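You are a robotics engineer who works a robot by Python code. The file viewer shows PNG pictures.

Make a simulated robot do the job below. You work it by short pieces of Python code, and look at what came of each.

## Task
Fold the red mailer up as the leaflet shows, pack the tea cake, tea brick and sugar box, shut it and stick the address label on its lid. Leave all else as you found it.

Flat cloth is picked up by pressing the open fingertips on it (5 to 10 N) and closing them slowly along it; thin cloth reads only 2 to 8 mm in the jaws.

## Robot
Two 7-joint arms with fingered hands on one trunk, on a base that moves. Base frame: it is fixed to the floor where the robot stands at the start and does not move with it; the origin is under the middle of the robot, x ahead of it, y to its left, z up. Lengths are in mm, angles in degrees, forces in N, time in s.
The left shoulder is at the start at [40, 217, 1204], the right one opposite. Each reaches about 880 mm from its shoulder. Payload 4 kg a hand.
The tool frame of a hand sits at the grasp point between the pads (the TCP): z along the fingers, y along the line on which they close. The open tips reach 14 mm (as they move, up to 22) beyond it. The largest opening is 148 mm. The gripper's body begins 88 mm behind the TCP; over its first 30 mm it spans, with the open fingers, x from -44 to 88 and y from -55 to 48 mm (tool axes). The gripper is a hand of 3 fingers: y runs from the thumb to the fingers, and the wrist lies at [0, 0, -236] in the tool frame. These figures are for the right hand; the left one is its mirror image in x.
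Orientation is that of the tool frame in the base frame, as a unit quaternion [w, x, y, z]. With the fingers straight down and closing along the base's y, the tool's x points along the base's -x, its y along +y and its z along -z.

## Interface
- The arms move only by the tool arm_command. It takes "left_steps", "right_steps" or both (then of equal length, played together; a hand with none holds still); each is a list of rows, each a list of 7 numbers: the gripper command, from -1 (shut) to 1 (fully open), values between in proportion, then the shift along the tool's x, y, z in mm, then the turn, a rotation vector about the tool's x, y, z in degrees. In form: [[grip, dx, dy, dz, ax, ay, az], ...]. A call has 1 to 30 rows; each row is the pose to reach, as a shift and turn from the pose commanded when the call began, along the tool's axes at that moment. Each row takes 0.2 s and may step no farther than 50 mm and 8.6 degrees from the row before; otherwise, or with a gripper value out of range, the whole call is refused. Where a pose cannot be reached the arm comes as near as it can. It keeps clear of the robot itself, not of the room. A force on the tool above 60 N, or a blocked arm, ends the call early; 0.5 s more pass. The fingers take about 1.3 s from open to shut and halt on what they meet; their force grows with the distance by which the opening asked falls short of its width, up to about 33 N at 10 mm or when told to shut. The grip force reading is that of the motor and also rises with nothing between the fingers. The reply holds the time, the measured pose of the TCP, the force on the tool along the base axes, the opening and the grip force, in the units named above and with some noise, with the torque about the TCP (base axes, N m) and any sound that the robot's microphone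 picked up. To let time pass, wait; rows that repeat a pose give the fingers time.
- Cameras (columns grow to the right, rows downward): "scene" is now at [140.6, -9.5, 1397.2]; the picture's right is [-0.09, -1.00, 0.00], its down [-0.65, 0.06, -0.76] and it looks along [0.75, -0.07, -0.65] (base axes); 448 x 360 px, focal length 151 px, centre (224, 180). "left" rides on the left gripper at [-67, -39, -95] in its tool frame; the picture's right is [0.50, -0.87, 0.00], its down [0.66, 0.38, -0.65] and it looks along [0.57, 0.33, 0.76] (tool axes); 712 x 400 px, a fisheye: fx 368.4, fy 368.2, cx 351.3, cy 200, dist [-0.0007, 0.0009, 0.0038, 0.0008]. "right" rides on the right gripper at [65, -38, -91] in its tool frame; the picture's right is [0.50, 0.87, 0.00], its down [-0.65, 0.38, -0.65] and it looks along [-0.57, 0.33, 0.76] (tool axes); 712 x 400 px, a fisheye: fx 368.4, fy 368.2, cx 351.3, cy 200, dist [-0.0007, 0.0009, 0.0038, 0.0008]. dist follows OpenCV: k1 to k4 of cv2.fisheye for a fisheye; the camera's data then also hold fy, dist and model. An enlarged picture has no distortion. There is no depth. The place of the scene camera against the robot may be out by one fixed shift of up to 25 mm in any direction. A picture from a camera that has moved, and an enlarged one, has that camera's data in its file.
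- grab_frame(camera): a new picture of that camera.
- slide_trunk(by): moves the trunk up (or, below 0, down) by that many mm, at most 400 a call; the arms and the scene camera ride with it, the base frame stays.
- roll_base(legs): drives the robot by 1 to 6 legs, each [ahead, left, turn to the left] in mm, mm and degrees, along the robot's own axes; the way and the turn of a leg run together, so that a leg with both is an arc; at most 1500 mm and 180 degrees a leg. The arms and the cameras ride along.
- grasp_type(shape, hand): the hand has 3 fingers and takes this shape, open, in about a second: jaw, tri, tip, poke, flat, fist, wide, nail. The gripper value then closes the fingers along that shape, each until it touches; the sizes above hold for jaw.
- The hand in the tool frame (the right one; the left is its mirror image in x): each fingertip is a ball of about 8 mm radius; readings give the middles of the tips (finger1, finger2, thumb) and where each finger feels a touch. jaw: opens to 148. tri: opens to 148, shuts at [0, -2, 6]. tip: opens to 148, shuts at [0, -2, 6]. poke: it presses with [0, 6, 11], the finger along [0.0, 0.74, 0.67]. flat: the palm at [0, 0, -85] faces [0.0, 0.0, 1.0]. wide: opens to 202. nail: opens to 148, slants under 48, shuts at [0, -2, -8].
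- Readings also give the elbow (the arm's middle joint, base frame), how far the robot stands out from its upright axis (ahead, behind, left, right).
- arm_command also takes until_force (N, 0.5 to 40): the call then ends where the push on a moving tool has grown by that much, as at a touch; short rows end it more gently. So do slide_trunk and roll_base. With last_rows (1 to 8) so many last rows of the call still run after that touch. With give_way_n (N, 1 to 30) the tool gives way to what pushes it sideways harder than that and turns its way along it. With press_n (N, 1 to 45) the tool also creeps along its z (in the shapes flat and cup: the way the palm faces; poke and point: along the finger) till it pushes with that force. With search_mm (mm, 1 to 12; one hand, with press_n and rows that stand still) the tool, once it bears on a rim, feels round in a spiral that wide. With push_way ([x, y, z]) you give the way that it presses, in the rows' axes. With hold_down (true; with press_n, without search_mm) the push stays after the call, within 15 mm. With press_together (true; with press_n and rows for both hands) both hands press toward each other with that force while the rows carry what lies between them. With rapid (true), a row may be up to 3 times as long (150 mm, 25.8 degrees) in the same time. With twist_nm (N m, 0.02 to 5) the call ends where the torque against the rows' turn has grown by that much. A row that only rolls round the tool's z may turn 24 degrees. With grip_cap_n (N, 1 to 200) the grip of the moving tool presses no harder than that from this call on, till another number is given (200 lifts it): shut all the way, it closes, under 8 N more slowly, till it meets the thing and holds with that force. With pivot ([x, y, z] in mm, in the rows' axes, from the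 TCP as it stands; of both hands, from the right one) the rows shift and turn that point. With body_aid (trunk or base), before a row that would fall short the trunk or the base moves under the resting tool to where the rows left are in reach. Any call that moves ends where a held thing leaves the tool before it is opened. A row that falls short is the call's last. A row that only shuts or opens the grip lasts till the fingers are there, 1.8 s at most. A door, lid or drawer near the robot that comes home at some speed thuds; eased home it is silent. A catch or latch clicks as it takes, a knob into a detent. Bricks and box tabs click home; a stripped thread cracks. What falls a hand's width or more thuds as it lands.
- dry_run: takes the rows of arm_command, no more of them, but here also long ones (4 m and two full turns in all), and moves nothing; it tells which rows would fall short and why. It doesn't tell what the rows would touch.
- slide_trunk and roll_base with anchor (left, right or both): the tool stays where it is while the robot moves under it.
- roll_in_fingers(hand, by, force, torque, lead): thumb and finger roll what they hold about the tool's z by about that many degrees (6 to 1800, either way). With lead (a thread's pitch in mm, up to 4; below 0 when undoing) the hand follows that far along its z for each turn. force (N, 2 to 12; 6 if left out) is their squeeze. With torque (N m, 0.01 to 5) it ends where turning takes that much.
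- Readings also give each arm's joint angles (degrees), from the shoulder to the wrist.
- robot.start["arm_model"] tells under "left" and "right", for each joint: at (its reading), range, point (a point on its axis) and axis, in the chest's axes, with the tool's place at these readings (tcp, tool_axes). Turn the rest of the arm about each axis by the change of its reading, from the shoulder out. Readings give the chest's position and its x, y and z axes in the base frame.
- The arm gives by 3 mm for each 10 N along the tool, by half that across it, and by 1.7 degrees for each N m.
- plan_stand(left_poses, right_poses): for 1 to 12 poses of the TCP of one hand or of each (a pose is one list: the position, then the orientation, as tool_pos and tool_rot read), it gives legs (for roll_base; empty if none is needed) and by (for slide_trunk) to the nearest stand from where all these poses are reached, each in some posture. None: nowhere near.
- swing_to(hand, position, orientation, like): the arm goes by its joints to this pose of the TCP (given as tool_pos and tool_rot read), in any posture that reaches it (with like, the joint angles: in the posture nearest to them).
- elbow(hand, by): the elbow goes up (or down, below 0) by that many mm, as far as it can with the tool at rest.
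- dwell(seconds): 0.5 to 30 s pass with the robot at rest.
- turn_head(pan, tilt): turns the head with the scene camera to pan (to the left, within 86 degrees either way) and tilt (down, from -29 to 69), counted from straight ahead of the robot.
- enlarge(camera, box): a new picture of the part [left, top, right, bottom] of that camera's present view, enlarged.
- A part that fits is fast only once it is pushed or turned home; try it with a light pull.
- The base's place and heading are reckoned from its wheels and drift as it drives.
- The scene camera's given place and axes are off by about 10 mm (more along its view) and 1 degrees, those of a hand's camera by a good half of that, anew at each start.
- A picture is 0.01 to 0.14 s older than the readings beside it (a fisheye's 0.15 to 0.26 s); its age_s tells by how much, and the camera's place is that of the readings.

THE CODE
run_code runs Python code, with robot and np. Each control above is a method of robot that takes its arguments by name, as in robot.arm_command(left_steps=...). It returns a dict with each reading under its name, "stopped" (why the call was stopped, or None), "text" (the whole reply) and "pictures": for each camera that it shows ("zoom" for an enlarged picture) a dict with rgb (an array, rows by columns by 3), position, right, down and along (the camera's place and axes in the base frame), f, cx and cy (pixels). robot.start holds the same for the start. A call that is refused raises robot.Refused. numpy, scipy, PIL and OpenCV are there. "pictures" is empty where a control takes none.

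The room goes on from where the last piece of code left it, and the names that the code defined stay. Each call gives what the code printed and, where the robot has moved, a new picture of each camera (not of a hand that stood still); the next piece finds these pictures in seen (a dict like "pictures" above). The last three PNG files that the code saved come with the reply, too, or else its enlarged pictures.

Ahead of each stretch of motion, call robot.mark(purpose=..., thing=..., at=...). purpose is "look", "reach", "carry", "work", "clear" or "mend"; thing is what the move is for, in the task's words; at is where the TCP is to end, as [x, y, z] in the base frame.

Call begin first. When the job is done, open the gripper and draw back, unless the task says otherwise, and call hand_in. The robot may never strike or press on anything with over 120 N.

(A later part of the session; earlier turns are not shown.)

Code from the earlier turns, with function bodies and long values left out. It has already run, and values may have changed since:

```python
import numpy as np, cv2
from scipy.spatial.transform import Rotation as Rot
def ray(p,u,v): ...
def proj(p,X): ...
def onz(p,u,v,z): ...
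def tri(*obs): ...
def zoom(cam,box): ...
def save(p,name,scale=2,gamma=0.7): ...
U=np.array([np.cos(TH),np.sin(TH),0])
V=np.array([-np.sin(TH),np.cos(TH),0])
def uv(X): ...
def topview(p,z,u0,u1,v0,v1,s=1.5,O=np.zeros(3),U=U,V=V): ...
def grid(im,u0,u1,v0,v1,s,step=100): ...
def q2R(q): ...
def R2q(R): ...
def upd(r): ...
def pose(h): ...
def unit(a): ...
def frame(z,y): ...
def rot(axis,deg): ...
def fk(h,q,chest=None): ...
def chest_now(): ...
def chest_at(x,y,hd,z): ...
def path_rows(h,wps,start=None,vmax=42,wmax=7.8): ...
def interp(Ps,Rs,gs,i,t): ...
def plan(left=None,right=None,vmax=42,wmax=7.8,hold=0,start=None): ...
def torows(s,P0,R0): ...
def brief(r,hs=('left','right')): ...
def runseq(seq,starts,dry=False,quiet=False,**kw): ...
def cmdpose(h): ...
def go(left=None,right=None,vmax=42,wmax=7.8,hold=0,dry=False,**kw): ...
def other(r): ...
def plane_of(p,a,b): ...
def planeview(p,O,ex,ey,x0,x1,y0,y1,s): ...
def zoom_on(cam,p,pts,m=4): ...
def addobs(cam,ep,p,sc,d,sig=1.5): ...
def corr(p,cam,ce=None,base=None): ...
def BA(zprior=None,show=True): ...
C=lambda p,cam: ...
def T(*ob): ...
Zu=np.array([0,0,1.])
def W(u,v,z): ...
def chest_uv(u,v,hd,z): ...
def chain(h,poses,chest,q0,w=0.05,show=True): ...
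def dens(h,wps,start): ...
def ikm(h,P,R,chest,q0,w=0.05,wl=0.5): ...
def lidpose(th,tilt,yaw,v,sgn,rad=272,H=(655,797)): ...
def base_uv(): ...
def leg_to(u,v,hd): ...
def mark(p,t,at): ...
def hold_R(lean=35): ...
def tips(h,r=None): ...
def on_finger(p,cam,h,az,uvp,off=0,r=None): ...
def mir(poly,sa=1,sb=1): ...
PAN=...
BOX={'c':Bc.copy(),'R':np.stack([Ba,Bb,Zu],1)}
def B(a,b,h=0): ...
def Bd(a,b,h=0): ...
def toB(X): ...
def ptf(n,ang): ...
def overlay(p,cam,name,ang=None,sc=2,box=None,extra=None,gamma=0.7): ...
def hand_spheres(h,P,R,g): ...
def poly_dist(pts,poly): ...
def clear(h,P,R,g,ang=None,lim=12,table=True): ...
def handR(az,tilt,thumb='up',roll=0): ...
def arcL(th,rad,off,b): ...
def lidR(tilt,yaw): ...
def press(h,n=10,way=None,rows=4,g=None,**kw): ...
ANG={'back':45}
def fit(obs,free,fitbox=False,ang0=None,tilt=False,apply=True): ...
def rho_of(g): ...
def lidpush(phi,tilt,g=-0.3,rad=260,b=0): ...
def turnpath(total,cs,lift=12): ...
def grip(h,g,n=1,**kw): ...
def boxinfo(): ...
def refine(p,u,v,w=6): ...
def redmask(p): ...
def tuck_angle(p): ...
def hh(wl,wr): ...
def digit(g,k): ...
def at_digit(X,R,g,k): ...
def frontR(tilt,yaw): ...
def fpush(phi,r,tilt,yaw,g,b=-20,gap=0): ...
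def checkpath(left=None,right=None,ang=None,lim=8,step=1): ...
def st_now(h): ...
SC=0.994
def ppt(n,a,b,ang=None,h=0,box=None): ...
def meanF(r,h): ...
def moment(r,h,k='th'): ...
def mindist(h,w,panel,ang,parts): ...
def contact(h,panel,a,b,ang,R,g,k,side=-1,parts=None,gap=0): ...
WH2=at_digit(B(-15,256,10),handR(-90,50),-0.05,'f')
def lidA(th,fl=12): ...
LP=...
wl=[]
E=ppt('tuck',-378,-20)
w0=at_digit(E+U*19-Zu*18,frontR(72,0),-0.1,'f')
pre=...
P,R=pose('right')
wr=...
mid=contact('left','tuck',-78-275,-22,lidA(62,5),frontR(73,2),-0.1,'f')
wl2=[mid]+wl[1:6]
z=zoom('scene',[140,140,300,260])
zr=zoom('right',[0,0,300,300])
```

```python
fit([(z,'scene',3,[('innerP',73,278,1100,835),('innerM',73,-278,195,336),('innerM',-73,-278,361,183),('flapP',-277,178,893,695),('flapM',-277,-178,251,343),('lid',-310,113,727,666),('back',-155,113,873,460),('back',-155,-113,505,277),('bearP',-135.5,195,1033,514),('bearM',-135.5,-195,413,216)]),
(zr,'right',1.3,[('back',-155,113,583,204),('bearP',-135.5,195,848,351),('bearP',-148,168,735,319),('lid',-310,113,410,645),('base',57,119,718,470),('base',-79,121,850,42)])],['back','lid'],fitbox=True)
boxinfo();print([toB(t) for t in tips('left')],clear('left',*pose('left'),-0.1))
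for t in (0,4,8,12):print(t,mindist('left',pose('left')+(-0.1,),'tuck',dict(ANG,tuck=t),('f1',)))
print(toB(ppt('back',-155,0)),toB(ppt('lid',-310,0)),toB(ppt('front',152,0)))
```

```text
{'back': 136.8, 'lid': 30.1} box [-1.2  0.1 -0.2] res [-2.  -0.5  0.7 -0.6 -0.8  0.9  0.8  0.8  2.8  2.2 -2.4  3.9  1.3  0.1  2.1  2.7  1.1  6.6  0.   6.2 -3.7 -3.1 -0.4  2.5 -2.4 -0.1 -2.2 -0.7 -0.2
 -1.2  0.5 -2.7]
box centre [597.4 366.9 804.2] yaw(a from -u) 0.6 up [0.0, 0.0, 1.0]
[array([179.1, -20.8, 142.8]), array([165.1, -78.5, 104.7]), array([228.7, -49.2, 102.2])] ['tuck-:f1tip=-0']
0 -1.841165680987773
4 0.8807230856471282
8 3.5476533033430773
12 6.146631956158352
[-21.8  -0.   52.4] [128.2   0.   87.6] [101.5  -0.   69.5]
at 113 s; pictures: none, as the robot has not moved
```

```python
def two_tips(Xp,Xm,g,lean,anchor='-'):
    """f+ towards Xp, f- at Xm (or f+ at Xp); tool z as near to straight down as may be, then leaned about the tips' line so that the thumb is lifted by lean deg"""
    x=unit(Xp-Xm);z=unit(-Zu+x*(x@Zu));R=np.stack([x,np.cross(z,x),z],1)@rot([1,0,0],lean+1e-9)
    return at_digit(Xm,R,g,'f-') if anchor=='-' else at_digit(Xp,R,g,'f+')
ANG['tuck']=3
tl=tips('left');F1=tl[1];print(toB(F1))
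F2=F1+Bd(-2,71,-1)
def lidh(a):return toB(F1)[2]+(a-toB(F1)[0])*np.tan(np.radians(13))
wl=[two_tips(F1,F2+Zu*8,-0.1,6,'+'),two_tips(F1,F2,-0.1,12,'+')]
for ang_,g,up in ((25,0.15,10),(50,0.5,14),(72,0.85,14),(90,1,10)):
    L=1.732*rho_of(g);t=np.radians(ang_);a_=toB(F2)[0]-L*np.sin(t)*0.98;b_=toB(F2)[1]-L*np.cos(t)
    wl.append(two_tips(B(a_,b_,lidh(a_)+up),F2,g,12))
wl.append(two_tips(B(a_,b_,lidh(a_)),F2,1,12))
fin=two_tips(B(a_+2,b_,lidh(a_)-20),F2,1,12)
for w in wl+[fin]:print([toB(w[0]+w[1]@digit(w[2],k)).round().tolist() for k in('f+','f-','th')],clear('left',*w))
go(left=wl+[fin],dry=True)
```

```text
[165.1 -78.5 104.7]
[[165.0, -79.0, 105.0], [163.0, -7.0, 112.0], [226.0, -42.0, 115.0]] ['tuck-:f1tip=-0', 'tuck-:f2tip=7']
[[165.0, -79.0, 105.0], [163.0, -7.0, 104.0], [225.0, -41.0, 117.0]] ['tuck-:f1tip=-0', 'tuck-:f2tip=-1']
[[127.0, -87.0, 106.0], [163.0, -8.0, 104.0], [213.0, -78.0, 121.0]] ['lid-:f1tip=7', 'tuck-:f1tip=7', 'tuck-:f2tip=-1']
[[80.0, -79.0, 99.0], [163.0, -8.0, 104.0], [181.0, -115.0, 121.0]] ['lid-:f1tip=12', 'tuck-:f2tip=-1']
[[38.0, -49.0, 90.0], [163.0, -8.0, 104.0], [134.0, -136.0, 120.0]] ['lid-:f1tip=12', 'tuck-:f2tip=-1']
[[23.0, -8.0, 82.0], [163.0, -8.0, 104.0], [89.0, -128.0, 118.0]] ['lid-:f1tip=8', 'tuck-:f2tip=-1']
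[[25.0, -8.0, 72.0], [163.0, -8.0, 104.0], [88.0, -128.0, 113.0]] ['lid-:f1tip=-2', 'tuck-:f2tip=-1']
[[30.0, -8.0, 54.0], [163.0, -8.0, 104.0], [88.0, -128.0, 103.0]] ['lid-:f12=-9', 'tuck-:f2tip=-1']
25 rows; left hand would fall short: row 7, 8 (row 7: joint 5, 7 at its end (1 is at the shoulder); short by 3.0 mm and 5.0 degrees; another posture of the arm reaches the last pose; with body_aid the robot looks for a place from which the rows are in reach)
left fingertips at the last pose, as now bent (base frame): [[547.0, 273.0, 898.0], [612.0, 259.0, 872.0], [598.0, 323.0, 897.0]]
at 113 s; pictures: scene
```

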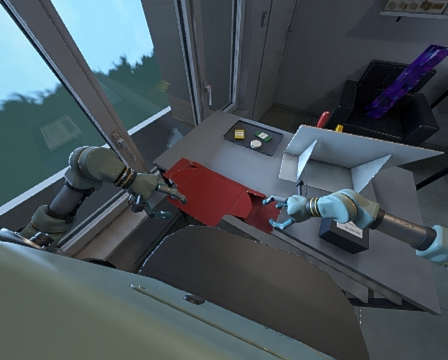

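```python
F2=B(168,-8,lidh(168)+0.5)
wl=[two_tips(F1,F2+Zu*14,-0.1,-8,'+'),two_tips(F1,F2,-0.1,-3,'+')]
for ang_,g,up,ln in ((25,0.15,11,5),(50,0.5,15,10),(72,0.85,15,12),(90,1,10,12)):
    L=1.732*rho_of(g);t=np.radians(ang_);a_=toB(F2)[0]-L*np.sin(t)*0.98;b_=toB(F2)[1]-L*np.cos(t)
    wl.append(two_tips(B(a_,b_,lidh(a_)+up),F2,g,ln))
wl.append(two_tips(B(a_,b_,lidh(a_)),F2,1,12))
fin=two_tips(B(a_+2,b_,lidh(a_)-22),F2,1,12)
r=go(left=wl+[fin],dry=True)
if 'every row' in r['text']:
    mark('work','red mailer',fin[0])
    r=go(left=wl+[fin],vmax=20,hold=3);print([toB(t) for t in tips('left')])
    z=zoom('scene',[140,140,300,260]);ANG.update(back=158,lid=2,tuck=8);overlay(z,'scene','a.png',sc=3)
    zr=zoom('right',[0,0,300,300]);overlay(zr,'right','b.png',sc=1.3)
```

```text
23 rows; left hand would fall short: row 6, 7 (row 6: joint 4, 5, 7 at its end (1 is at the shoulder); short by 5.0 mm and 8.0 degrees; another posture of the arm reaches the last pose; with body_aid the robot looks for a place from which the rows are in reach)
left fingertips at the last pose, as now bent (base frame): [[542.0, 275.0, 899.0], [607.0, 260.0, 873.0], [593.0, 324.0, 898.0]]
at 113 s; pictures: scene
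```

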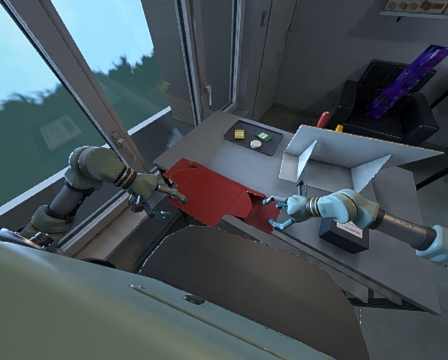

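```python
def walk(l0,l1,up0,a2,b2):
    F2=B(a2,b2,lidh(a2)+0.5)
    wl=[two_tips(F1,F2+Zu*up0,-0.1,l0,'+'),two_tips(F1,F2,-0.1,l1,'+')]
    F2=wl[-1][0]+wl[-1][1]@digit(-0.1,'f-')
    for ang_,g,up,ln in ((25,0.15,11,(l1+12)/2),(50,0.5,15,12),(72,0.85,15,12),(90,1,10,12)):
        L=1.732*rho_of(g);t=np.radians(ang_);a_=toB(F2)[0]-L*np.sin(t)*0.98;b_=toB(F2)[1]-L*np.cos(t)
        wl.append(two_tips(B(a_,b_,lidh(a_)+up),F2,g,ln))
    wl.append(two_tips(B(a_,b_,lidh(a_)),F2,1,12))
    wl.append(two_tips(B(a_+2,b_,lidh(a_)-22),F2,1,12));return wl
for prm in ((10,20,18,168,-8),(15,22,25,175,-8),(5,14,25,180,-8)):
    print(prm);r=go(left=walk(*prm),dry=True)
```

```text
(10, 20, 18, 168, -8)
24 rows; every row is in reach
left fingertips at the last pose, as now bent (base frame): [[542.0, 274.0, 899.0], [606.0, 259.0, 873.0], [592.0, 324.0, 898.0]]
(15, 22, 25, 175, -8)
24 rows; every row is in reach
left fingertips at the last pose, as now bent (base frame): [[535.0, 276.0, 901.0], [600.0, 262.0, 874.0], [586.0, 326.0, 899.0]]
(5, 14, 25, 180, -8)
22 rows; every row is in reach
left fingertips at the last pose, as now bent (base frame): [[531.0, 278.0, 902.0], [595.0, 264.0, 875.0], [581.0, 328.0, 901.0]]
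at 113 s; pictures: scene
```

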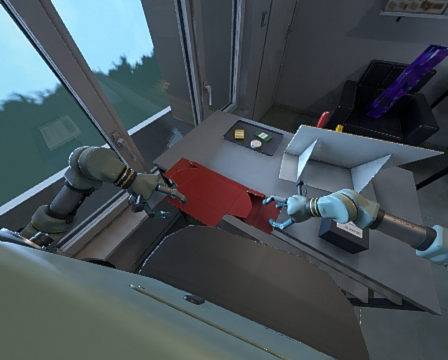

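```python
wl=walk(8,18,18,168,-8)
mark('work','red mailer',wl[-1][0])
r=go(left=wl,vmax=20,hold=4);print([toB(t) for t in tips('left')])
z=zoom('scene',[140,140,300,260]);ANG.update(back=158,lid=2,tuck=8);overlay(z,'scene','a.png',sc=3)
zr=zoom('right',[0,0,300,300]);overlay(zr,'right','b.png',sc=1.3)
```

```text
left pos [583.9 281.9 899.4] uv [502.  410.4 899.4] F [-0.8  1.3  9.5] w 147.8 gf 0.0 elb [ 405.  580. 1162.] q [  78.   38.  -95.  107. -137.  128.  100.]
t 119.1 stopped None ['left_mean force: [0.53, 0.96, 11.06]', 'left_touch: [-, [73.4, 48.1, 11.5], -]', 'right_mean force: [-0.19, -0.78, 19.99]', 'right_still pressing with: 20', 'right_touch: [[35.2, 26.4, 14.9], [-36.3, 25.1, 15.1], -]', "left joints allow a turn about the tool's z of: [290.0, -90.0]"]
[array([165.7,  -5.6, 106.7]), array([33.7, -5.6, 57. ]), array([  91.4, -126.1,  104.4])]
at 119 s; pictures: scene, left, a.png, b.png
```

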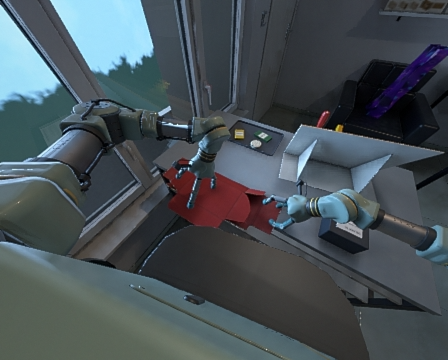

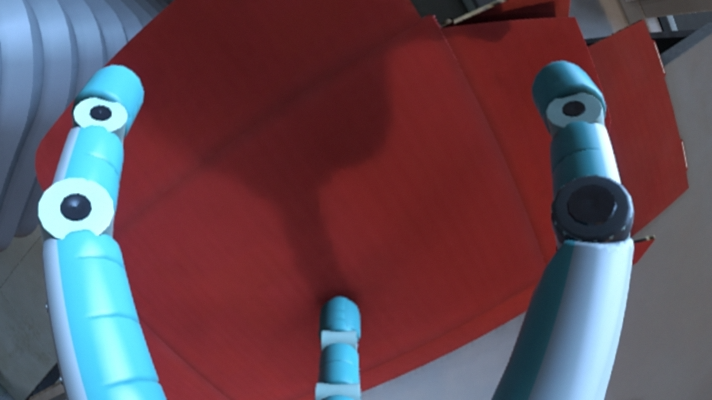

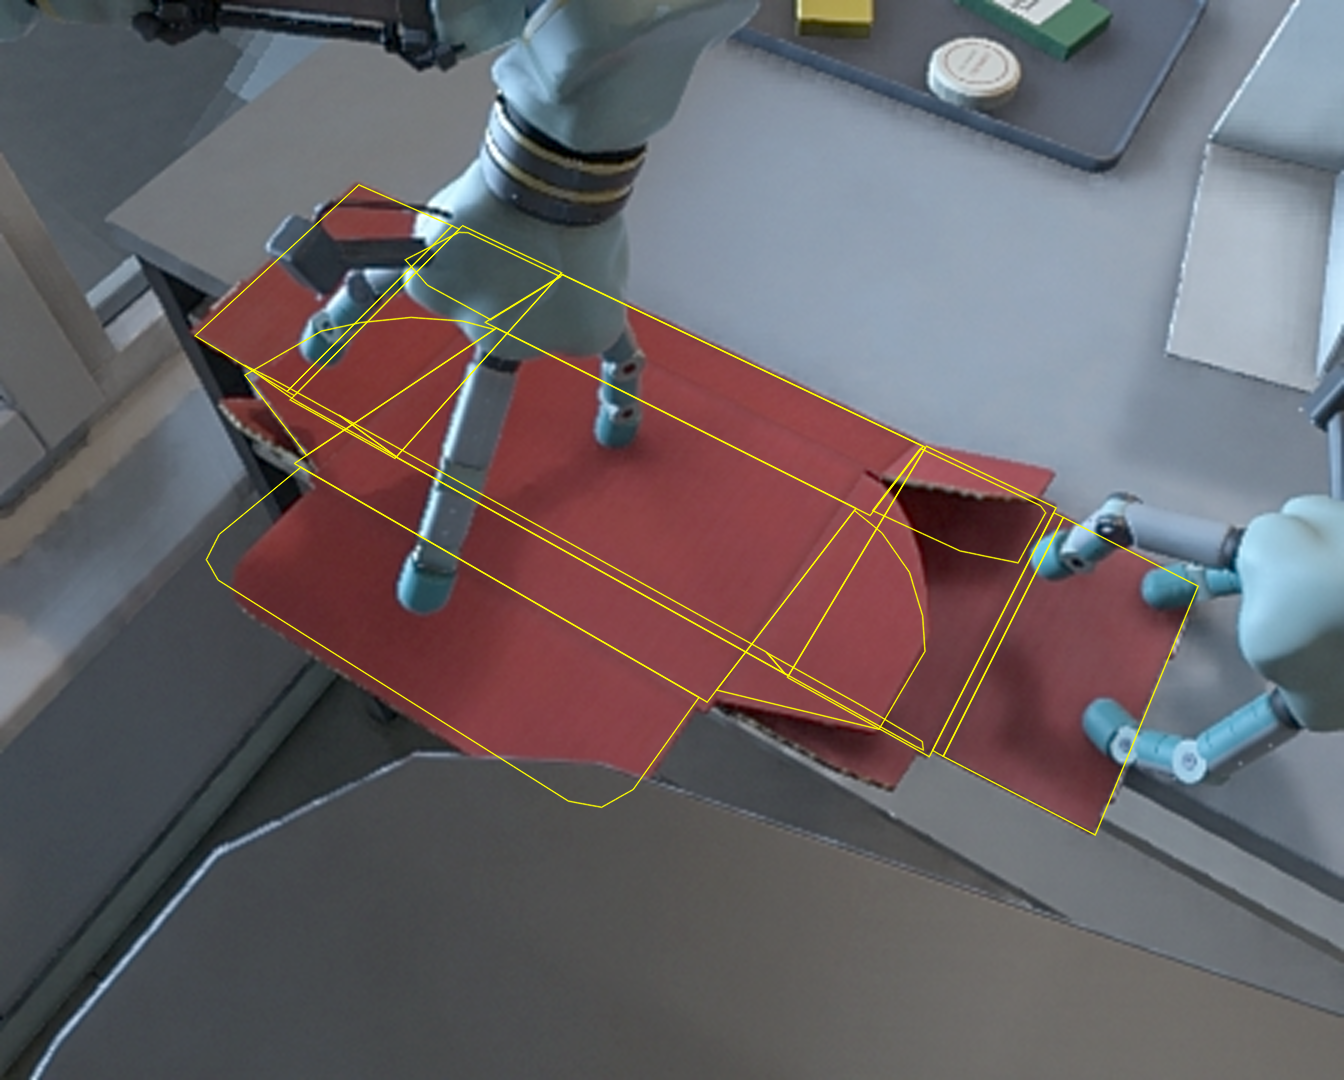

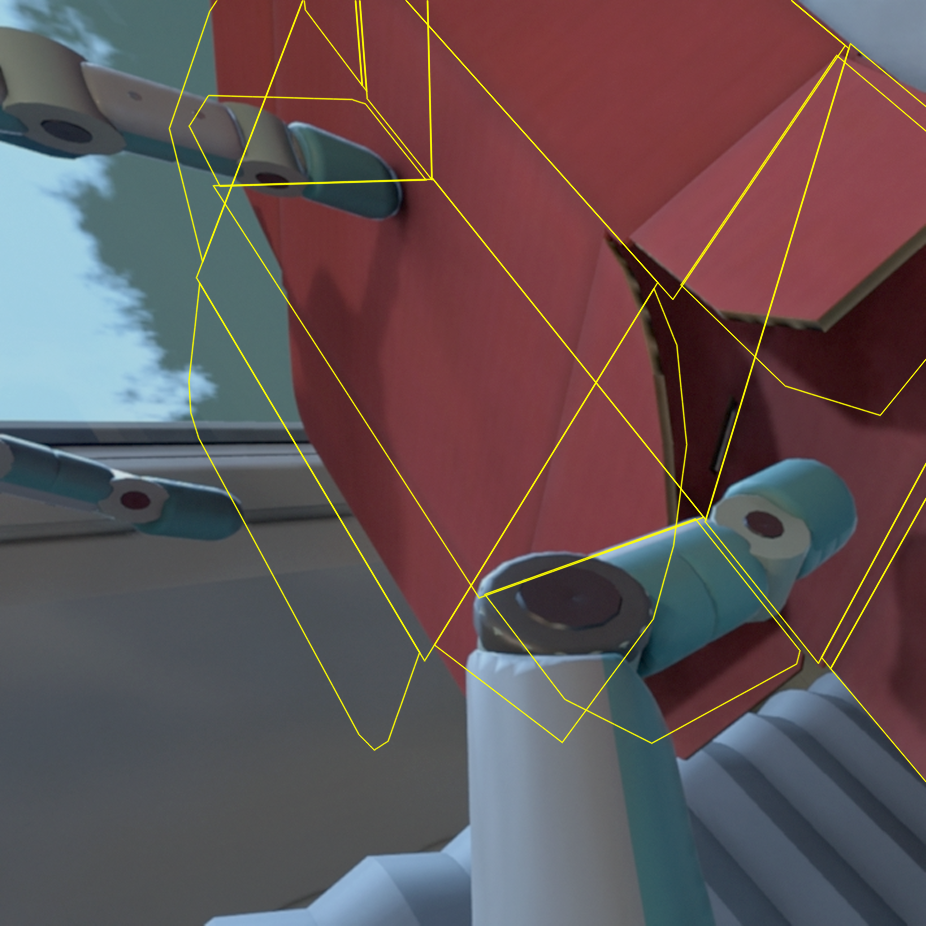

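```python
ANG.update(back=145,lid=35,tuck=3,front=45)
fit([(z,'scene',3,[('innerP',73,278,1097,836),('innerM',73,-278,195,336),('innerM',-73,-278,358,185),('flapP',-277,178,884,731),('lid',-310,113,706,712),('back',-155,113,866,471),('bearP',-135.5,195,1039,500),('bearP',-85,195,1054,471),('fearP',135.5,195,893,788),('fearM',135.5,-195,220,402)]),
(zr,'right',1.3,[('back',-155,113,607,235),('bearP',-135.5,195,824,327),('bearP',-148,168,724,316),('base',57,119,718,470),('base',-79,121,850,46),('fearP',135.5,195,682,758)])],['back','lid','bearP','front'],fitbox=True)
zz=zoom('right',[170,0,330,130]);save(zz,'a.png',1.3,0.55)
zs=zoom('scene',[225,175,275,215]);save(zs,'b.png',2,0.6)
```

```text
{'back': 145.3, 'lid': 25.8, 'bearP': -14.7, 'front': 47.3} box [ 0.5 -0.4  0.1] res [-0.2 -1.7  0.  -0.3  0.4 -0.4 -1.4 -0.4  1.5  0.2  0.4  4.2 -0.3  3.1  1.6  2.7  3.   0.7  2.6  1.9 -1.1  0.6 -3.8 -0.3 -4.1 -0.9 -1.7 -0.1 -0.8
 -3.4 -1.6  0.7]
at 119 s; pictures: a.png, b.png
```

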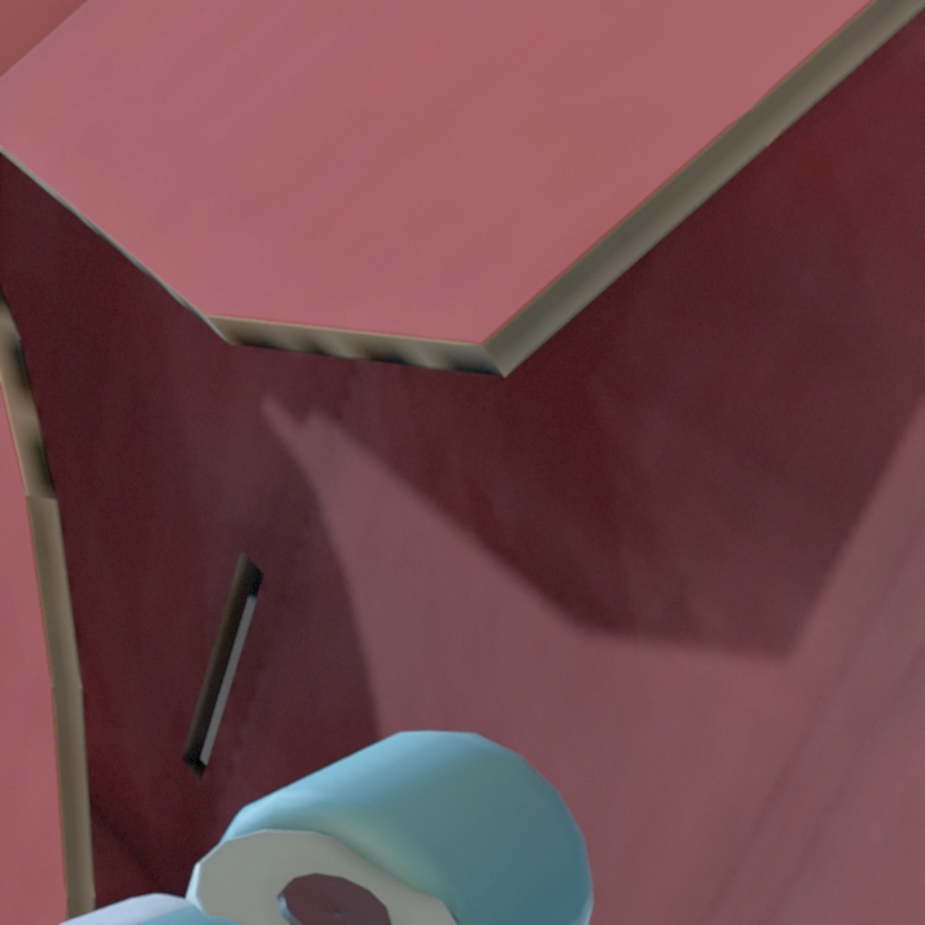

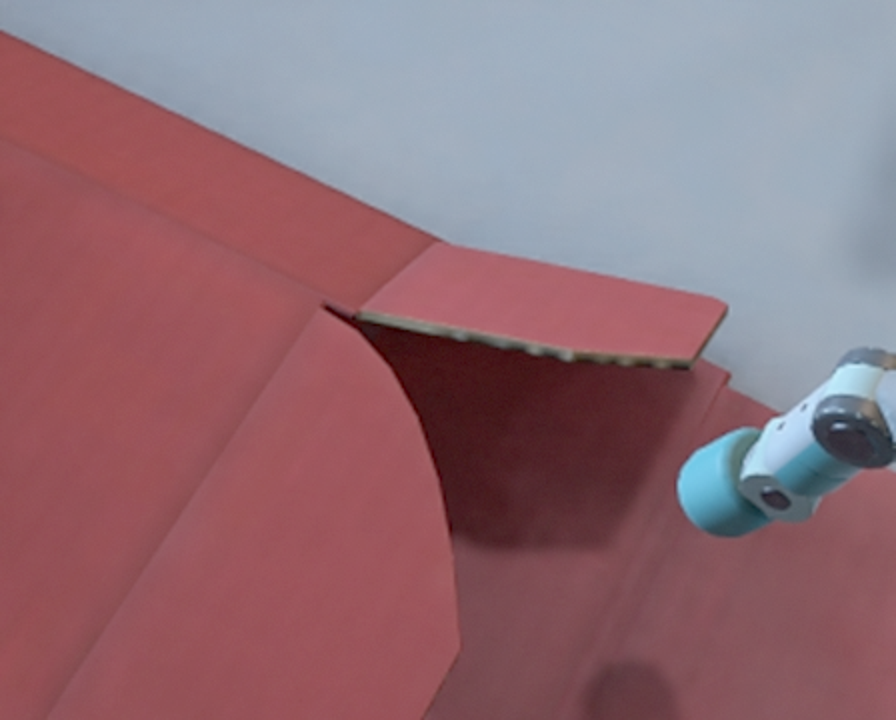

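```python
P,R=cmdpose('left')
Rn=handR(125,55,'down')
wl=[(P+Zu*22,R,1),(P+Zu*55+V*50-U*20,R,0.8),(W(455,570,1000),R,0.3),(W(440,610,1010),Rot.from_rotvec(0.5*Rot.from_matrix(Rn@R.T).as_rotvec()).as_matrix()@R,0)]
go(left=wl,dry=True)
mark('clear','red mailer',wl[-1][0])
r=go(left=wl,vmax=28,hold=6)
z=zoom('scene',[150,100,300,240]);ANG.update(back=78,lid=15,tuck=0,front=70,bearP=0);overlay(z,'scene','a.png',sc=3)
zr=zoom('right',[0,0,300,300]);overlay(zr,'right','b.png',sc=1.3)
```

```text
11 rows; every row is in reach
left fingertips at the last pose, as now bent (base frame): [[502.0, 445.0, 1019.0], [643.0, 452.0, 1001.0], [564.0, 569.0, 989.0]]
left pos [ 571.3  489.2 1009.2] uv [ 441.3  609.1 1009.2] F [ 0.3 -0.1  0. ] w 73.8 gf 0.0 elb [ 176.  679. 1230.] q [  90.   79.  -88.  104. -116.  115.   81.]
t 124.4 stopped None ['left_mean force: [-0.2, -0.09, -0.2]', 'right_mean force: [-0.24, -2.46, 19.91]', 'right_still pressing with: 20', 'right_touch: [[36.0, 26.7, 15.1], [-35.8, 26.3, 15.6], -]', "left joints allow a turn about the tool's z of: [250.0, -90.0]"]
at 124 s; pictures: scene, left, a.png, b.png
```

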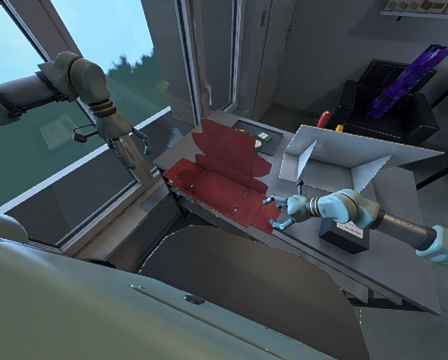

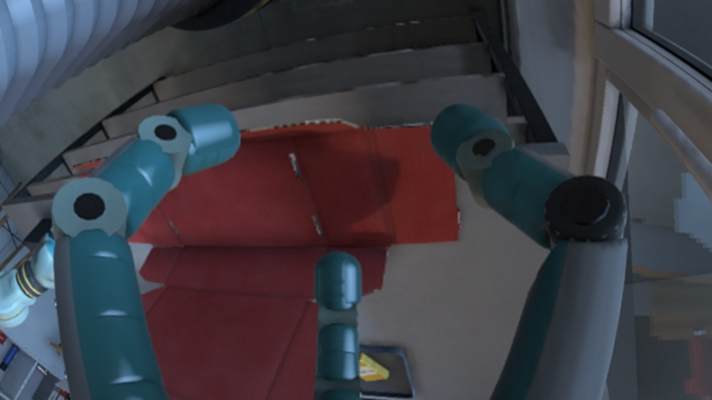

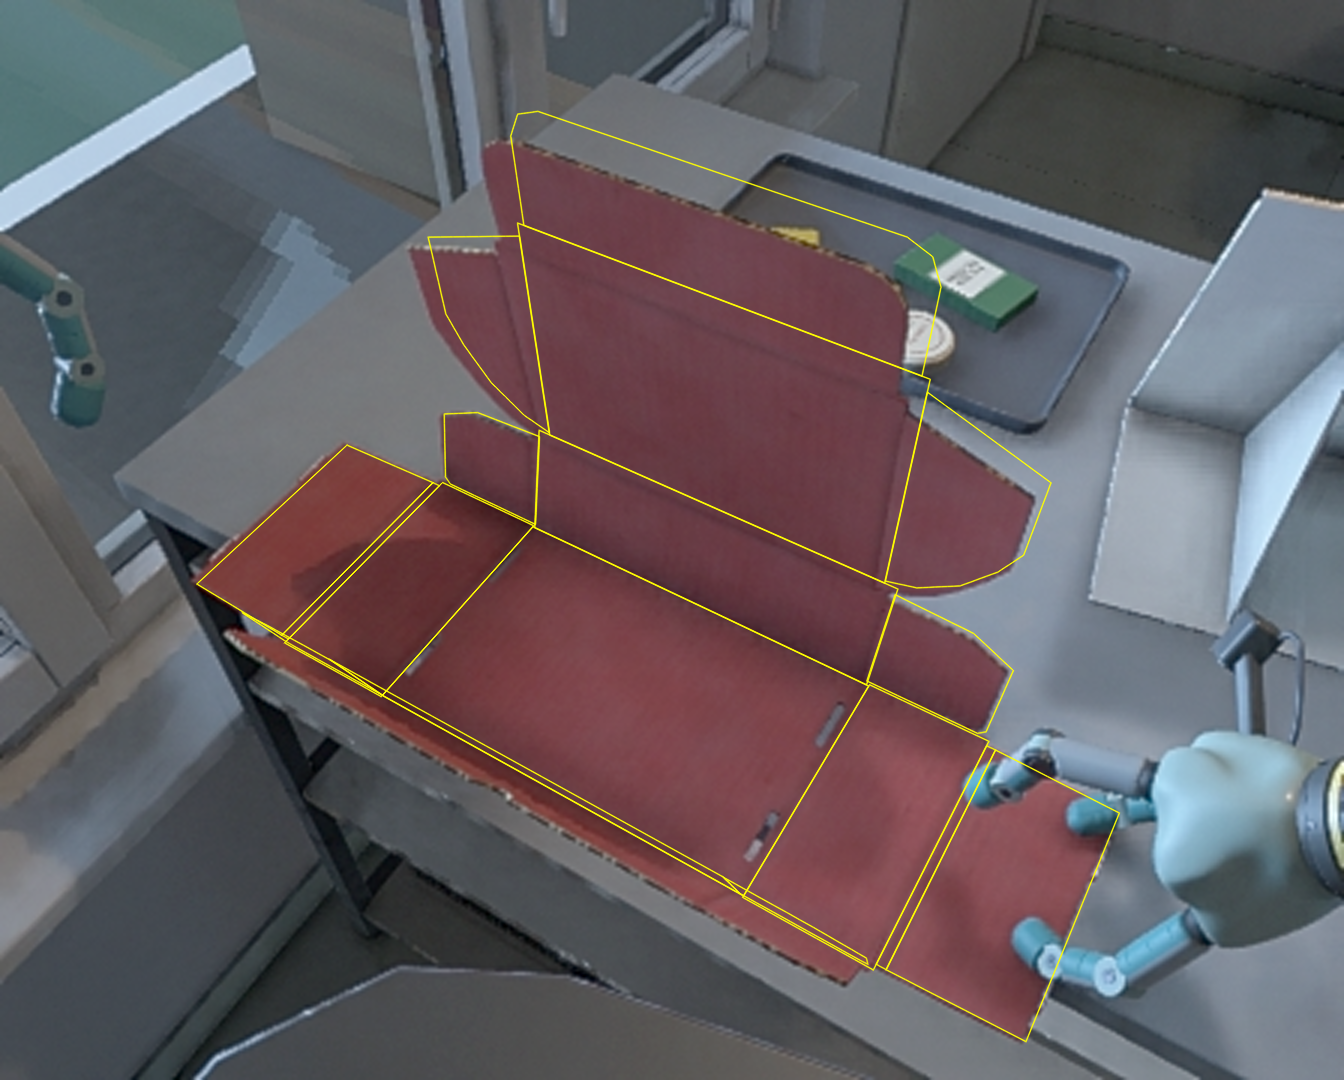

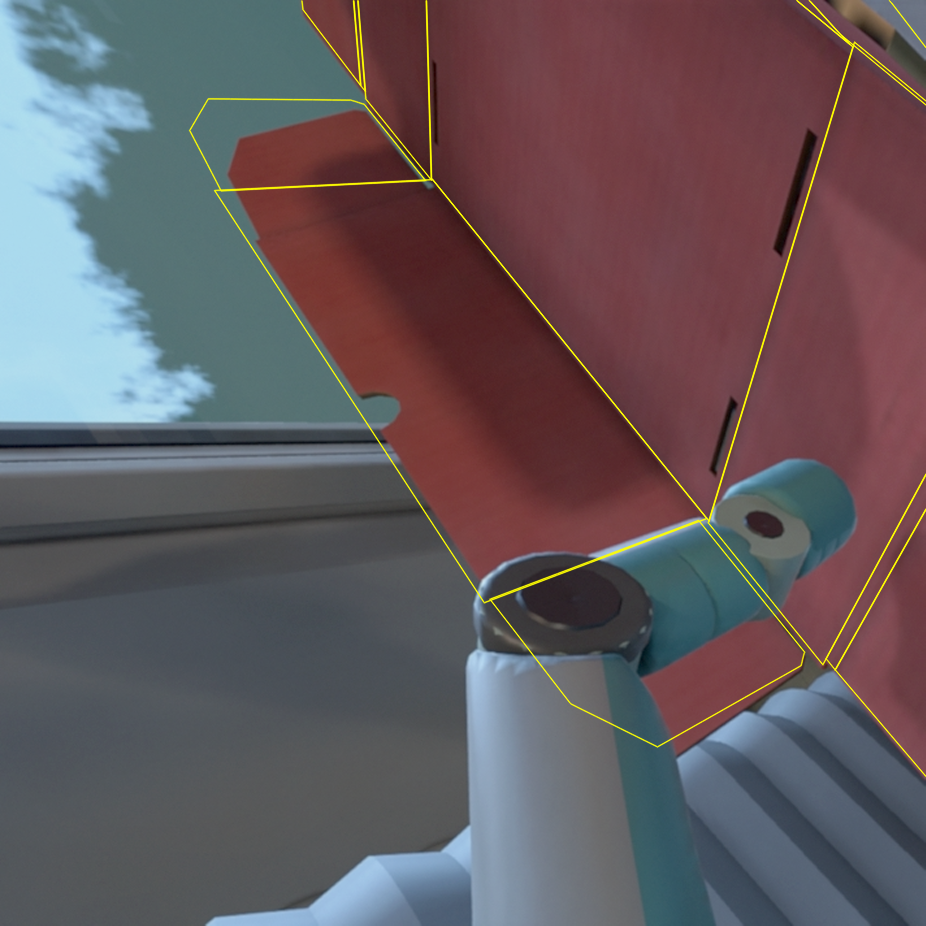

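```python
zl=zoom('left',[150,90,480,400]);save(zl,'a.png',1.3)
fit([(z,'scene',3,[('innerP',73,278,1026,1042),('innerM',73,-278,194,581),('innerM',-73,-278,344,444),('flapP',-277,178,1036,497),('flapM',-277,-178,410,247),('lid',-310,113,910,400),('back',-155,113,884,586),('bearP',-135.5,195,1009,672),('bearM',-135.5,-195,443,414),('fearP',135.5,195,848,983),('fearM',135.5,-195,225,632)]),
(zr,'right',1.3,[('fearM',135.5,-195,240,138),('fearM',148,-168,228,175),('front',152.3,-121,256,241),('base',57,119,715,473),('base',-57,119,812,130),('base',79,-121,431,186)])],['back','lid','front'],fitbox=True)
boxinfo()
```

```text
{'back': 79.2, 'lid': 18.8, 'front': 54.6} box [-0.3  1.3  0.1] res [-1.6 -0.8  0.1  1.8  0.3  0.5  0.8  1.3  0.8  1.3  1.3 -0.2 -1.8 -1.2  0.4 -0.7 -1.8  0.2  0.4  2.1  0.7  2.7 -1.9 -0.3  0.3  2.  -0.1 -1.8 -0.3
 -0.8  0.3  1.   0.3 -3.2]
box centre [597.4 367.8 804.2] yaw(a from -u) 0.8 up [0.0, 0.0, 1.0]
at 124 s; pictures: a.png
```

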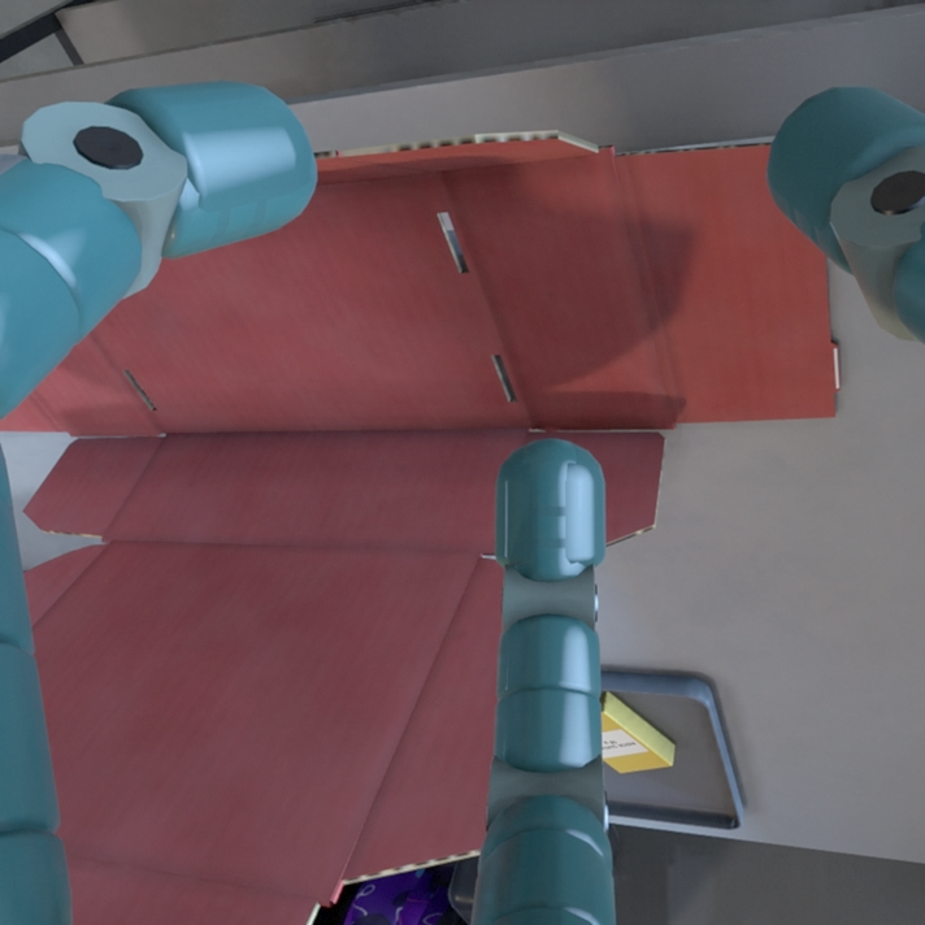

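```python
ANG.update(tuck=0,bearP=0)
def fR(tilt,yaw,roll=100):return frontR(tilt,yaw)@rot([0,0,1],roll)
def fp(phi,r,tilt,yaw,g=-0.2,b=40,gap=0):
    return contact('left','front',78+r,b,dict(ANG,front=phi),fR(tilt,yaw),g,'f-',parts=('f2',),gap=gap)
FP=[(55,58,35,28,-0.2,30,22),(55,58,35,28,-0.2,40,2),(75,59,38,27),(95,60,44,25),(115,60,54,22),(130,60,62,20),(141,60,68,18)]
wl=[fp(*f) for f in FP]
for f,w in zip(FP,wl):print(f[0],uv(w[0]).round(),clear('left',*w,dict(ANG,front=f[0]),lim=18),hh(w,st_now('right')))
go(left=[(W(440,470,905),fR(45,25,85),-0.2)]+wl,dry=True)
checkpath([(W(440,470,905),fR(45,25,85),-0.2)]+wl[:2])
```

```text
55 [482. 351. 862.] ['front+:th1=-1'] (195, 'f1tip', 'th2')
55 [498. 341. 873.] ['front-:f2tip=1'] (180, 'f1tip', 'th2')
75 [518. 341. 886.] ['front-:f2tip=-1', 'front+:th1=17'] (172, 'f1tip', 'th2')
95 [540. 341. 890.] ['front-:f2tip=-1', 'front+:th1=16'] (162, 'f1tip', 'th2')
115 [564. 342. 884.] ['front-:f2tip=-1', 'front+:th2=16'] (153, 'f12', 'th2')
130 [581. 342. 874.] ['front-:f2tip=-1', 'front+:th2=16'] (147, 'f1tip', 'th2')
141 [592. 342. 864.] ['front-:f2tip=-1', 'front+:th2=17'] (145, 'f12', 'th2')
20 rows; every row is in reach
left fingertips at the last pose, as now bent (base frame): [[615.0, 187.0, 845.0], [679.0, 159.0, 878.0], [679.0, 231.0, 847.0]]
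15 steps
   (9, ['l:front+:thtip=4'])
   (10, ['l:front+:thtip=-2'])
   (11, ['l:front+:th2=-1'])
   (12, ['l:front+:th1=-1'])
   (13, ['l:front+:th1=-0'])
   (14, ['l:front-:f2tip=1'])
at 124 s; pictures: scene
```

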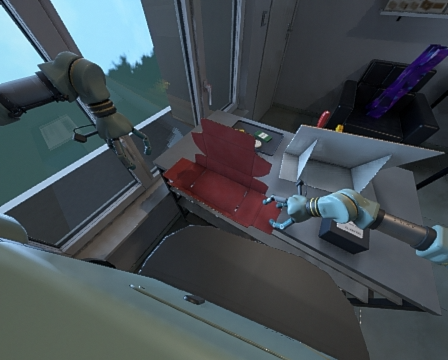

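```python
def fR(tilt,yaw,roll=118):return frontR(tilt,yaw)@rot([0,0,1],roll)
FP=[(55,56,28,26,-0.2,40,2),(75,59,33,26),(95,60,42,25),(115,60,54,22),(130,60,62,20),(141,60,68,18)]
wl=[fp(*f) for f in FP]
pre=[(W(420,480,915),fR(40,25,100),-0.2),(wl[0][0]-U*55+V*20,wl[0][1],-0.2)]
checkpath(pre+wl[:1])
r=go(left=pre+wl,dry=True)
if 'every row' in r['text']:
    mark('reach','red mailer',wl[0][0])
    r=go(left=pre+wl[:1],vmax=35)
    mark('work','red mailer',wl[-1][0])
    r=go(left=wl[1:],vmax=12,hold=5);print(meanF(r,'left'),[toB(t) for t in tips('left')])
    z=zoom('scene',[150,140,300,260]);ANG.update(front=141);overlay(z,'scene','a.png',sc=3)
    zr=zoom('right',[0,0,300,300]);overlay(zr,'right','b.png',sc=1.3)
```

```text
18 steps
   (17, ['l:front-:f2tip=1'])
23 rows; left hand would fall short: row 10, 11, 12, 13, 14, 15, 16, 17, 18, 19, 20, 21, 22, 23 (row 10: joint 3 at its end (1 is at the shoulder); short by 16.0 mm and 3.0 degrees; another posture of the arm reaches the last pose; with body_aid the robot looks for a place from which the rows are in reach)
left fingertips at the last pose, as now bent (base frame): [[615.0, 189.0, 844.0], [665.0, 142.0, 880.0], [688.0, 213.0, 857.0]]
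at 124 s; pictures: scene
```

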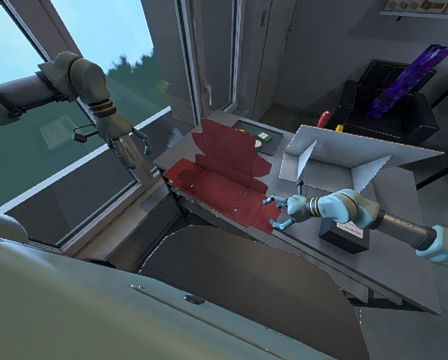

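```python
def var(t0,yaw,b,g):
    FP=[(55,54,t0,yaw,g,b,2),(75,58,t0+4,yaw,g,b),(95,60,t0+10,25,g,b),(115,60,56,22,g,b),(130,60,63,20,g,b),(141,60,68,18,g,b)]
    wl=[fp(*f) for f in FP];pre=[(W(460,500,930),fR(50,20,90),g),(wl[0][0]-U*40+V*15+Zu*3,wl[0][1],g)];return pre,wl
for prm in ((36,26,30,-0.05),(40,20,30,0.1),(36,34,20,0)):
    pre,wl=var(*prm);print(prm);checkpath(pre+wl[:1]);r=go(left=pre+wl,dry=True)
```

```text
(36, 26, 30, -0.05)
16 steps
   (15, ['l:front-:f2tip=1'])
20 rows; every row is in reach
left fingertips at the last pose, as now bent (base frame): [[622.0, 198.0, 846.0], [672.0, 150.0, 882.0], [695.0, 222.0, 859.0]]
(40, 20, 30, 0.1)
16 steps
   (15, ['l:front-:f2tip=1'])
20 rows; left hand would fall short: row 15 (row 15: joint 5 at its end (1 is at the shoulder); short by 12.0 mm and 2.0 degrees; another posture of the arm reaches the last pose; with body_aid the robot looks for a place from which the rows are in reach)
left fingertips at the last pose, as now bent (base frame): [[627.0, 197.0, 848.0], [677.0, 149.0, 884.0], [700.0, 221.0, 861.0]]
(36, 34, 20, 0)
15 steps
   (14, ['l:front-:f2tip=1'])
22 rows; every row is in reach
left fingertips at the last pose, as now bent (base frame): [[626.0, 208.0, 847.0], [676.0, 160.0, 883.0], [699.0, 231.0, 860.0]]
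at 124 s; pictures: scene
```

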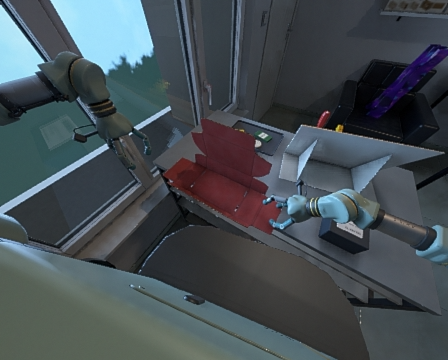

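```python
pre,wl=var(36,33,26,0)
r=go(left=pre+wl,dry=True)
if 'every row' in r['text']:
    mark('reach','red mailer',wl[0][0])
    r=go(left=pre+wl[:1],vmax=35)
    mark('work','red mailer',wl[-1][0])
    r=go(left=wl[1:],vmax=12,hold=5);print(meanF(r,'left'),[toB(t) for t in tips('left')])
    z=zoom('scene',[150,140,300,260]);ANG.update(front=141);overlay(z,'scene','a.png',sc=3)
    zr=zoom('right',[0,0,300,300]);overlay(zr,'right','b.png',sc=1.3)
```

```text
21 rows; every row is in reach
left fingertips at the last pose, as now bent (base frame): [[625.0, 202.0, 847.0], [675.0, 154.0, 883.0], [697.0, 225.0, 860.0]]
left pos [569.8 218.6 877.5] uv [503.  345.6 877.5] F [-0.5 -0.6  0.2] w 73.9 gf 0.0 elb [ 69. 522. 942.] q [ -14.   38.   -4.  131. -132.   59.   38.]
t 129.8 stopped None ['right_still pressing with: 20', 'right_touch: [[34.4, 26.3, 14.5], [-35.9, 25.9, 14.3], -]', "left joints allow a turn about the tool's z of: [280.0, -180.0]"]
left pos [662.9 195.3 870.4] uv [599.  344.7 870.4] F [-2.8  0.2  2.5] w 73.5 gf 0.0 elb [292. 556. 984.] q [  32.   37.  -38.  117. -158.  103.   64.]
t 133.1 stopped None ['left_mean force: [-2.81, -0.06, 1.98]', 'left_touch: [[-41.4, 18.9, 14.9], -, -]', 'right_mean force: [0.19, 0.37, 19.28]', 'right_still pressing with: 20', 'right_touch: [[35.4, 25.6, 14.7], [-34.9, 26.0, 15.3], -]', "left joints allow a turn about the tool's z of: [320.0, -110.0]"]
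[2.7 0.7 2. ] [array([37.4, 26.5, 45.1]), array([-20.6,  62. ,  80.2]), array([-28.2, -12.9,  57.3])]
at 133 s; pictures: scene, left, a.png, b.png
```

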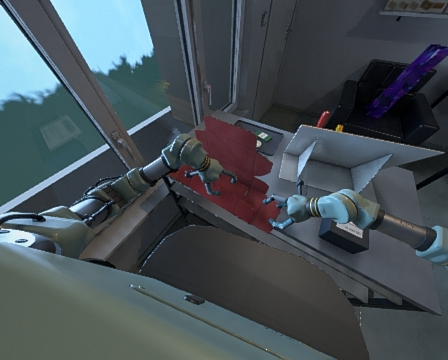

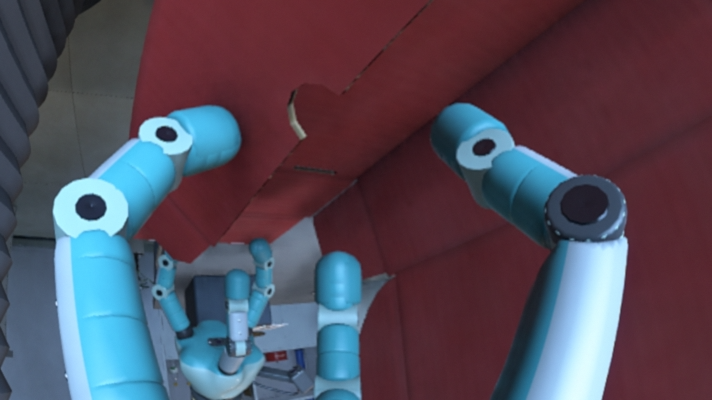

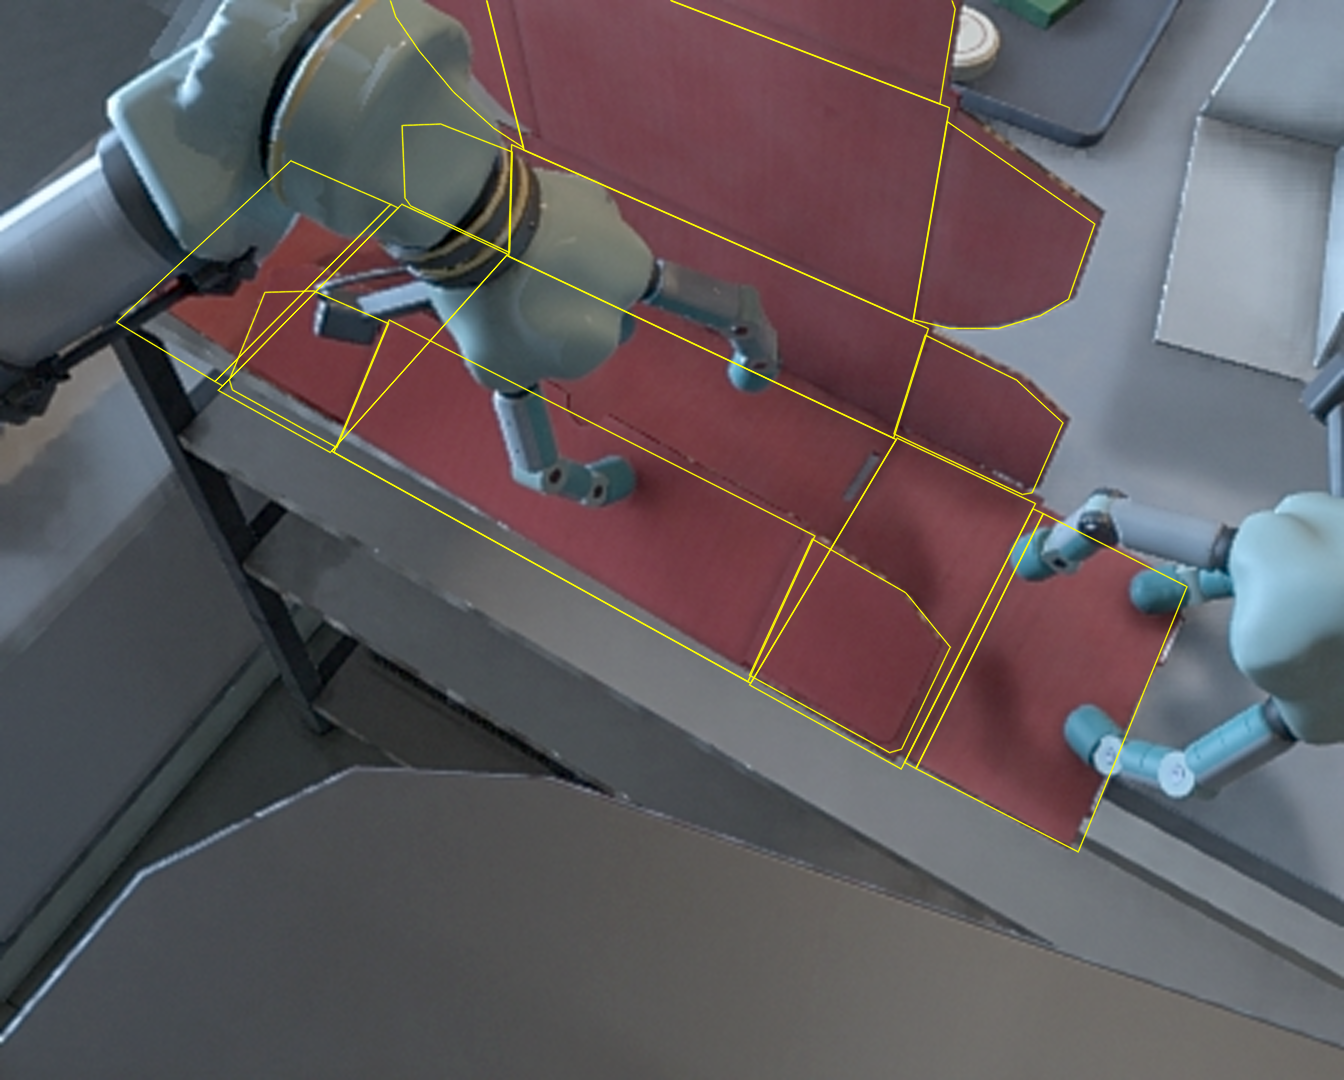

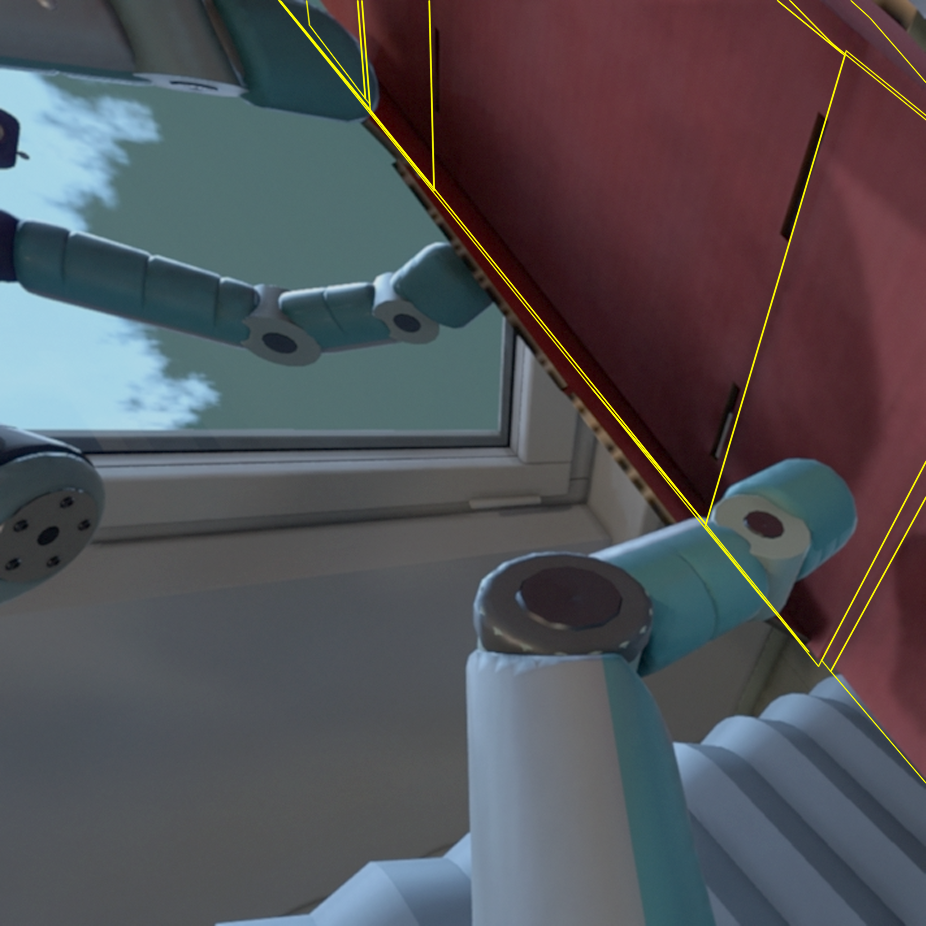

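```python
fit([(z,'scene',3,[('innerP',73,278,1084,846),('innerP',-73,278,1194,588),('sideP',79,198.5,903,762),('sideP',-79,198.5,1044,500),('flapP',-277,178,1105,212),('back',-155,113,918,318),('back',-155,-113,535,128),('bearP',-135.5,195,1070,418),('base',-57,119,880,456),('base',79,-121,345,422),('base',79,121,750,677),('front',152.3,-11,569,393),('front',152.3,11,611,415)]),
(zr,'right',1.3,[('base',57,119,717,460),('base',-57,119,822,116),('front',152.3,-121,396,162)])],['back','lid','front'],fitbox=True)
boxinfo();print(clear('left',*pose('left'),0),[toB(t) for t in tips('left')],[toB(t) for t in tips('right')])
```

```text
{'back': 79.5, 'lid': 16.9, 'front': 171.7} box [ 6.5 -2.3 -0.8] res [  -1.9   -0.6   -1.    -2.7    0.5   -0.9   -1.3   -0.8    0.3    0.1    1.3   -0.9    0.1    7.5   -0.3    0.    -0.5    1.7   -1.4   10.1    0.6
   -1.8   15.6   14.3   12.6   12.6   -0.4    1.7   -1.     1.9   -0.4 -139.9]
box centre [604.2 367.2 804.2] yaw(a from -u) 0.0 up [0.0, 0.0, 1.0]
[] [array([44. , 26.3, 45.1]), array([-14.5,  61. ,  80.2]), array([-21.2, -14. ,  57.3])] [array([-50. , 259.4,   9.3]), array([ 23.6, 259.3,   9.3]), array([-13.2, 210.3,  50.7])]
at 133 s; pictures: none, as the robot has not moved
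```

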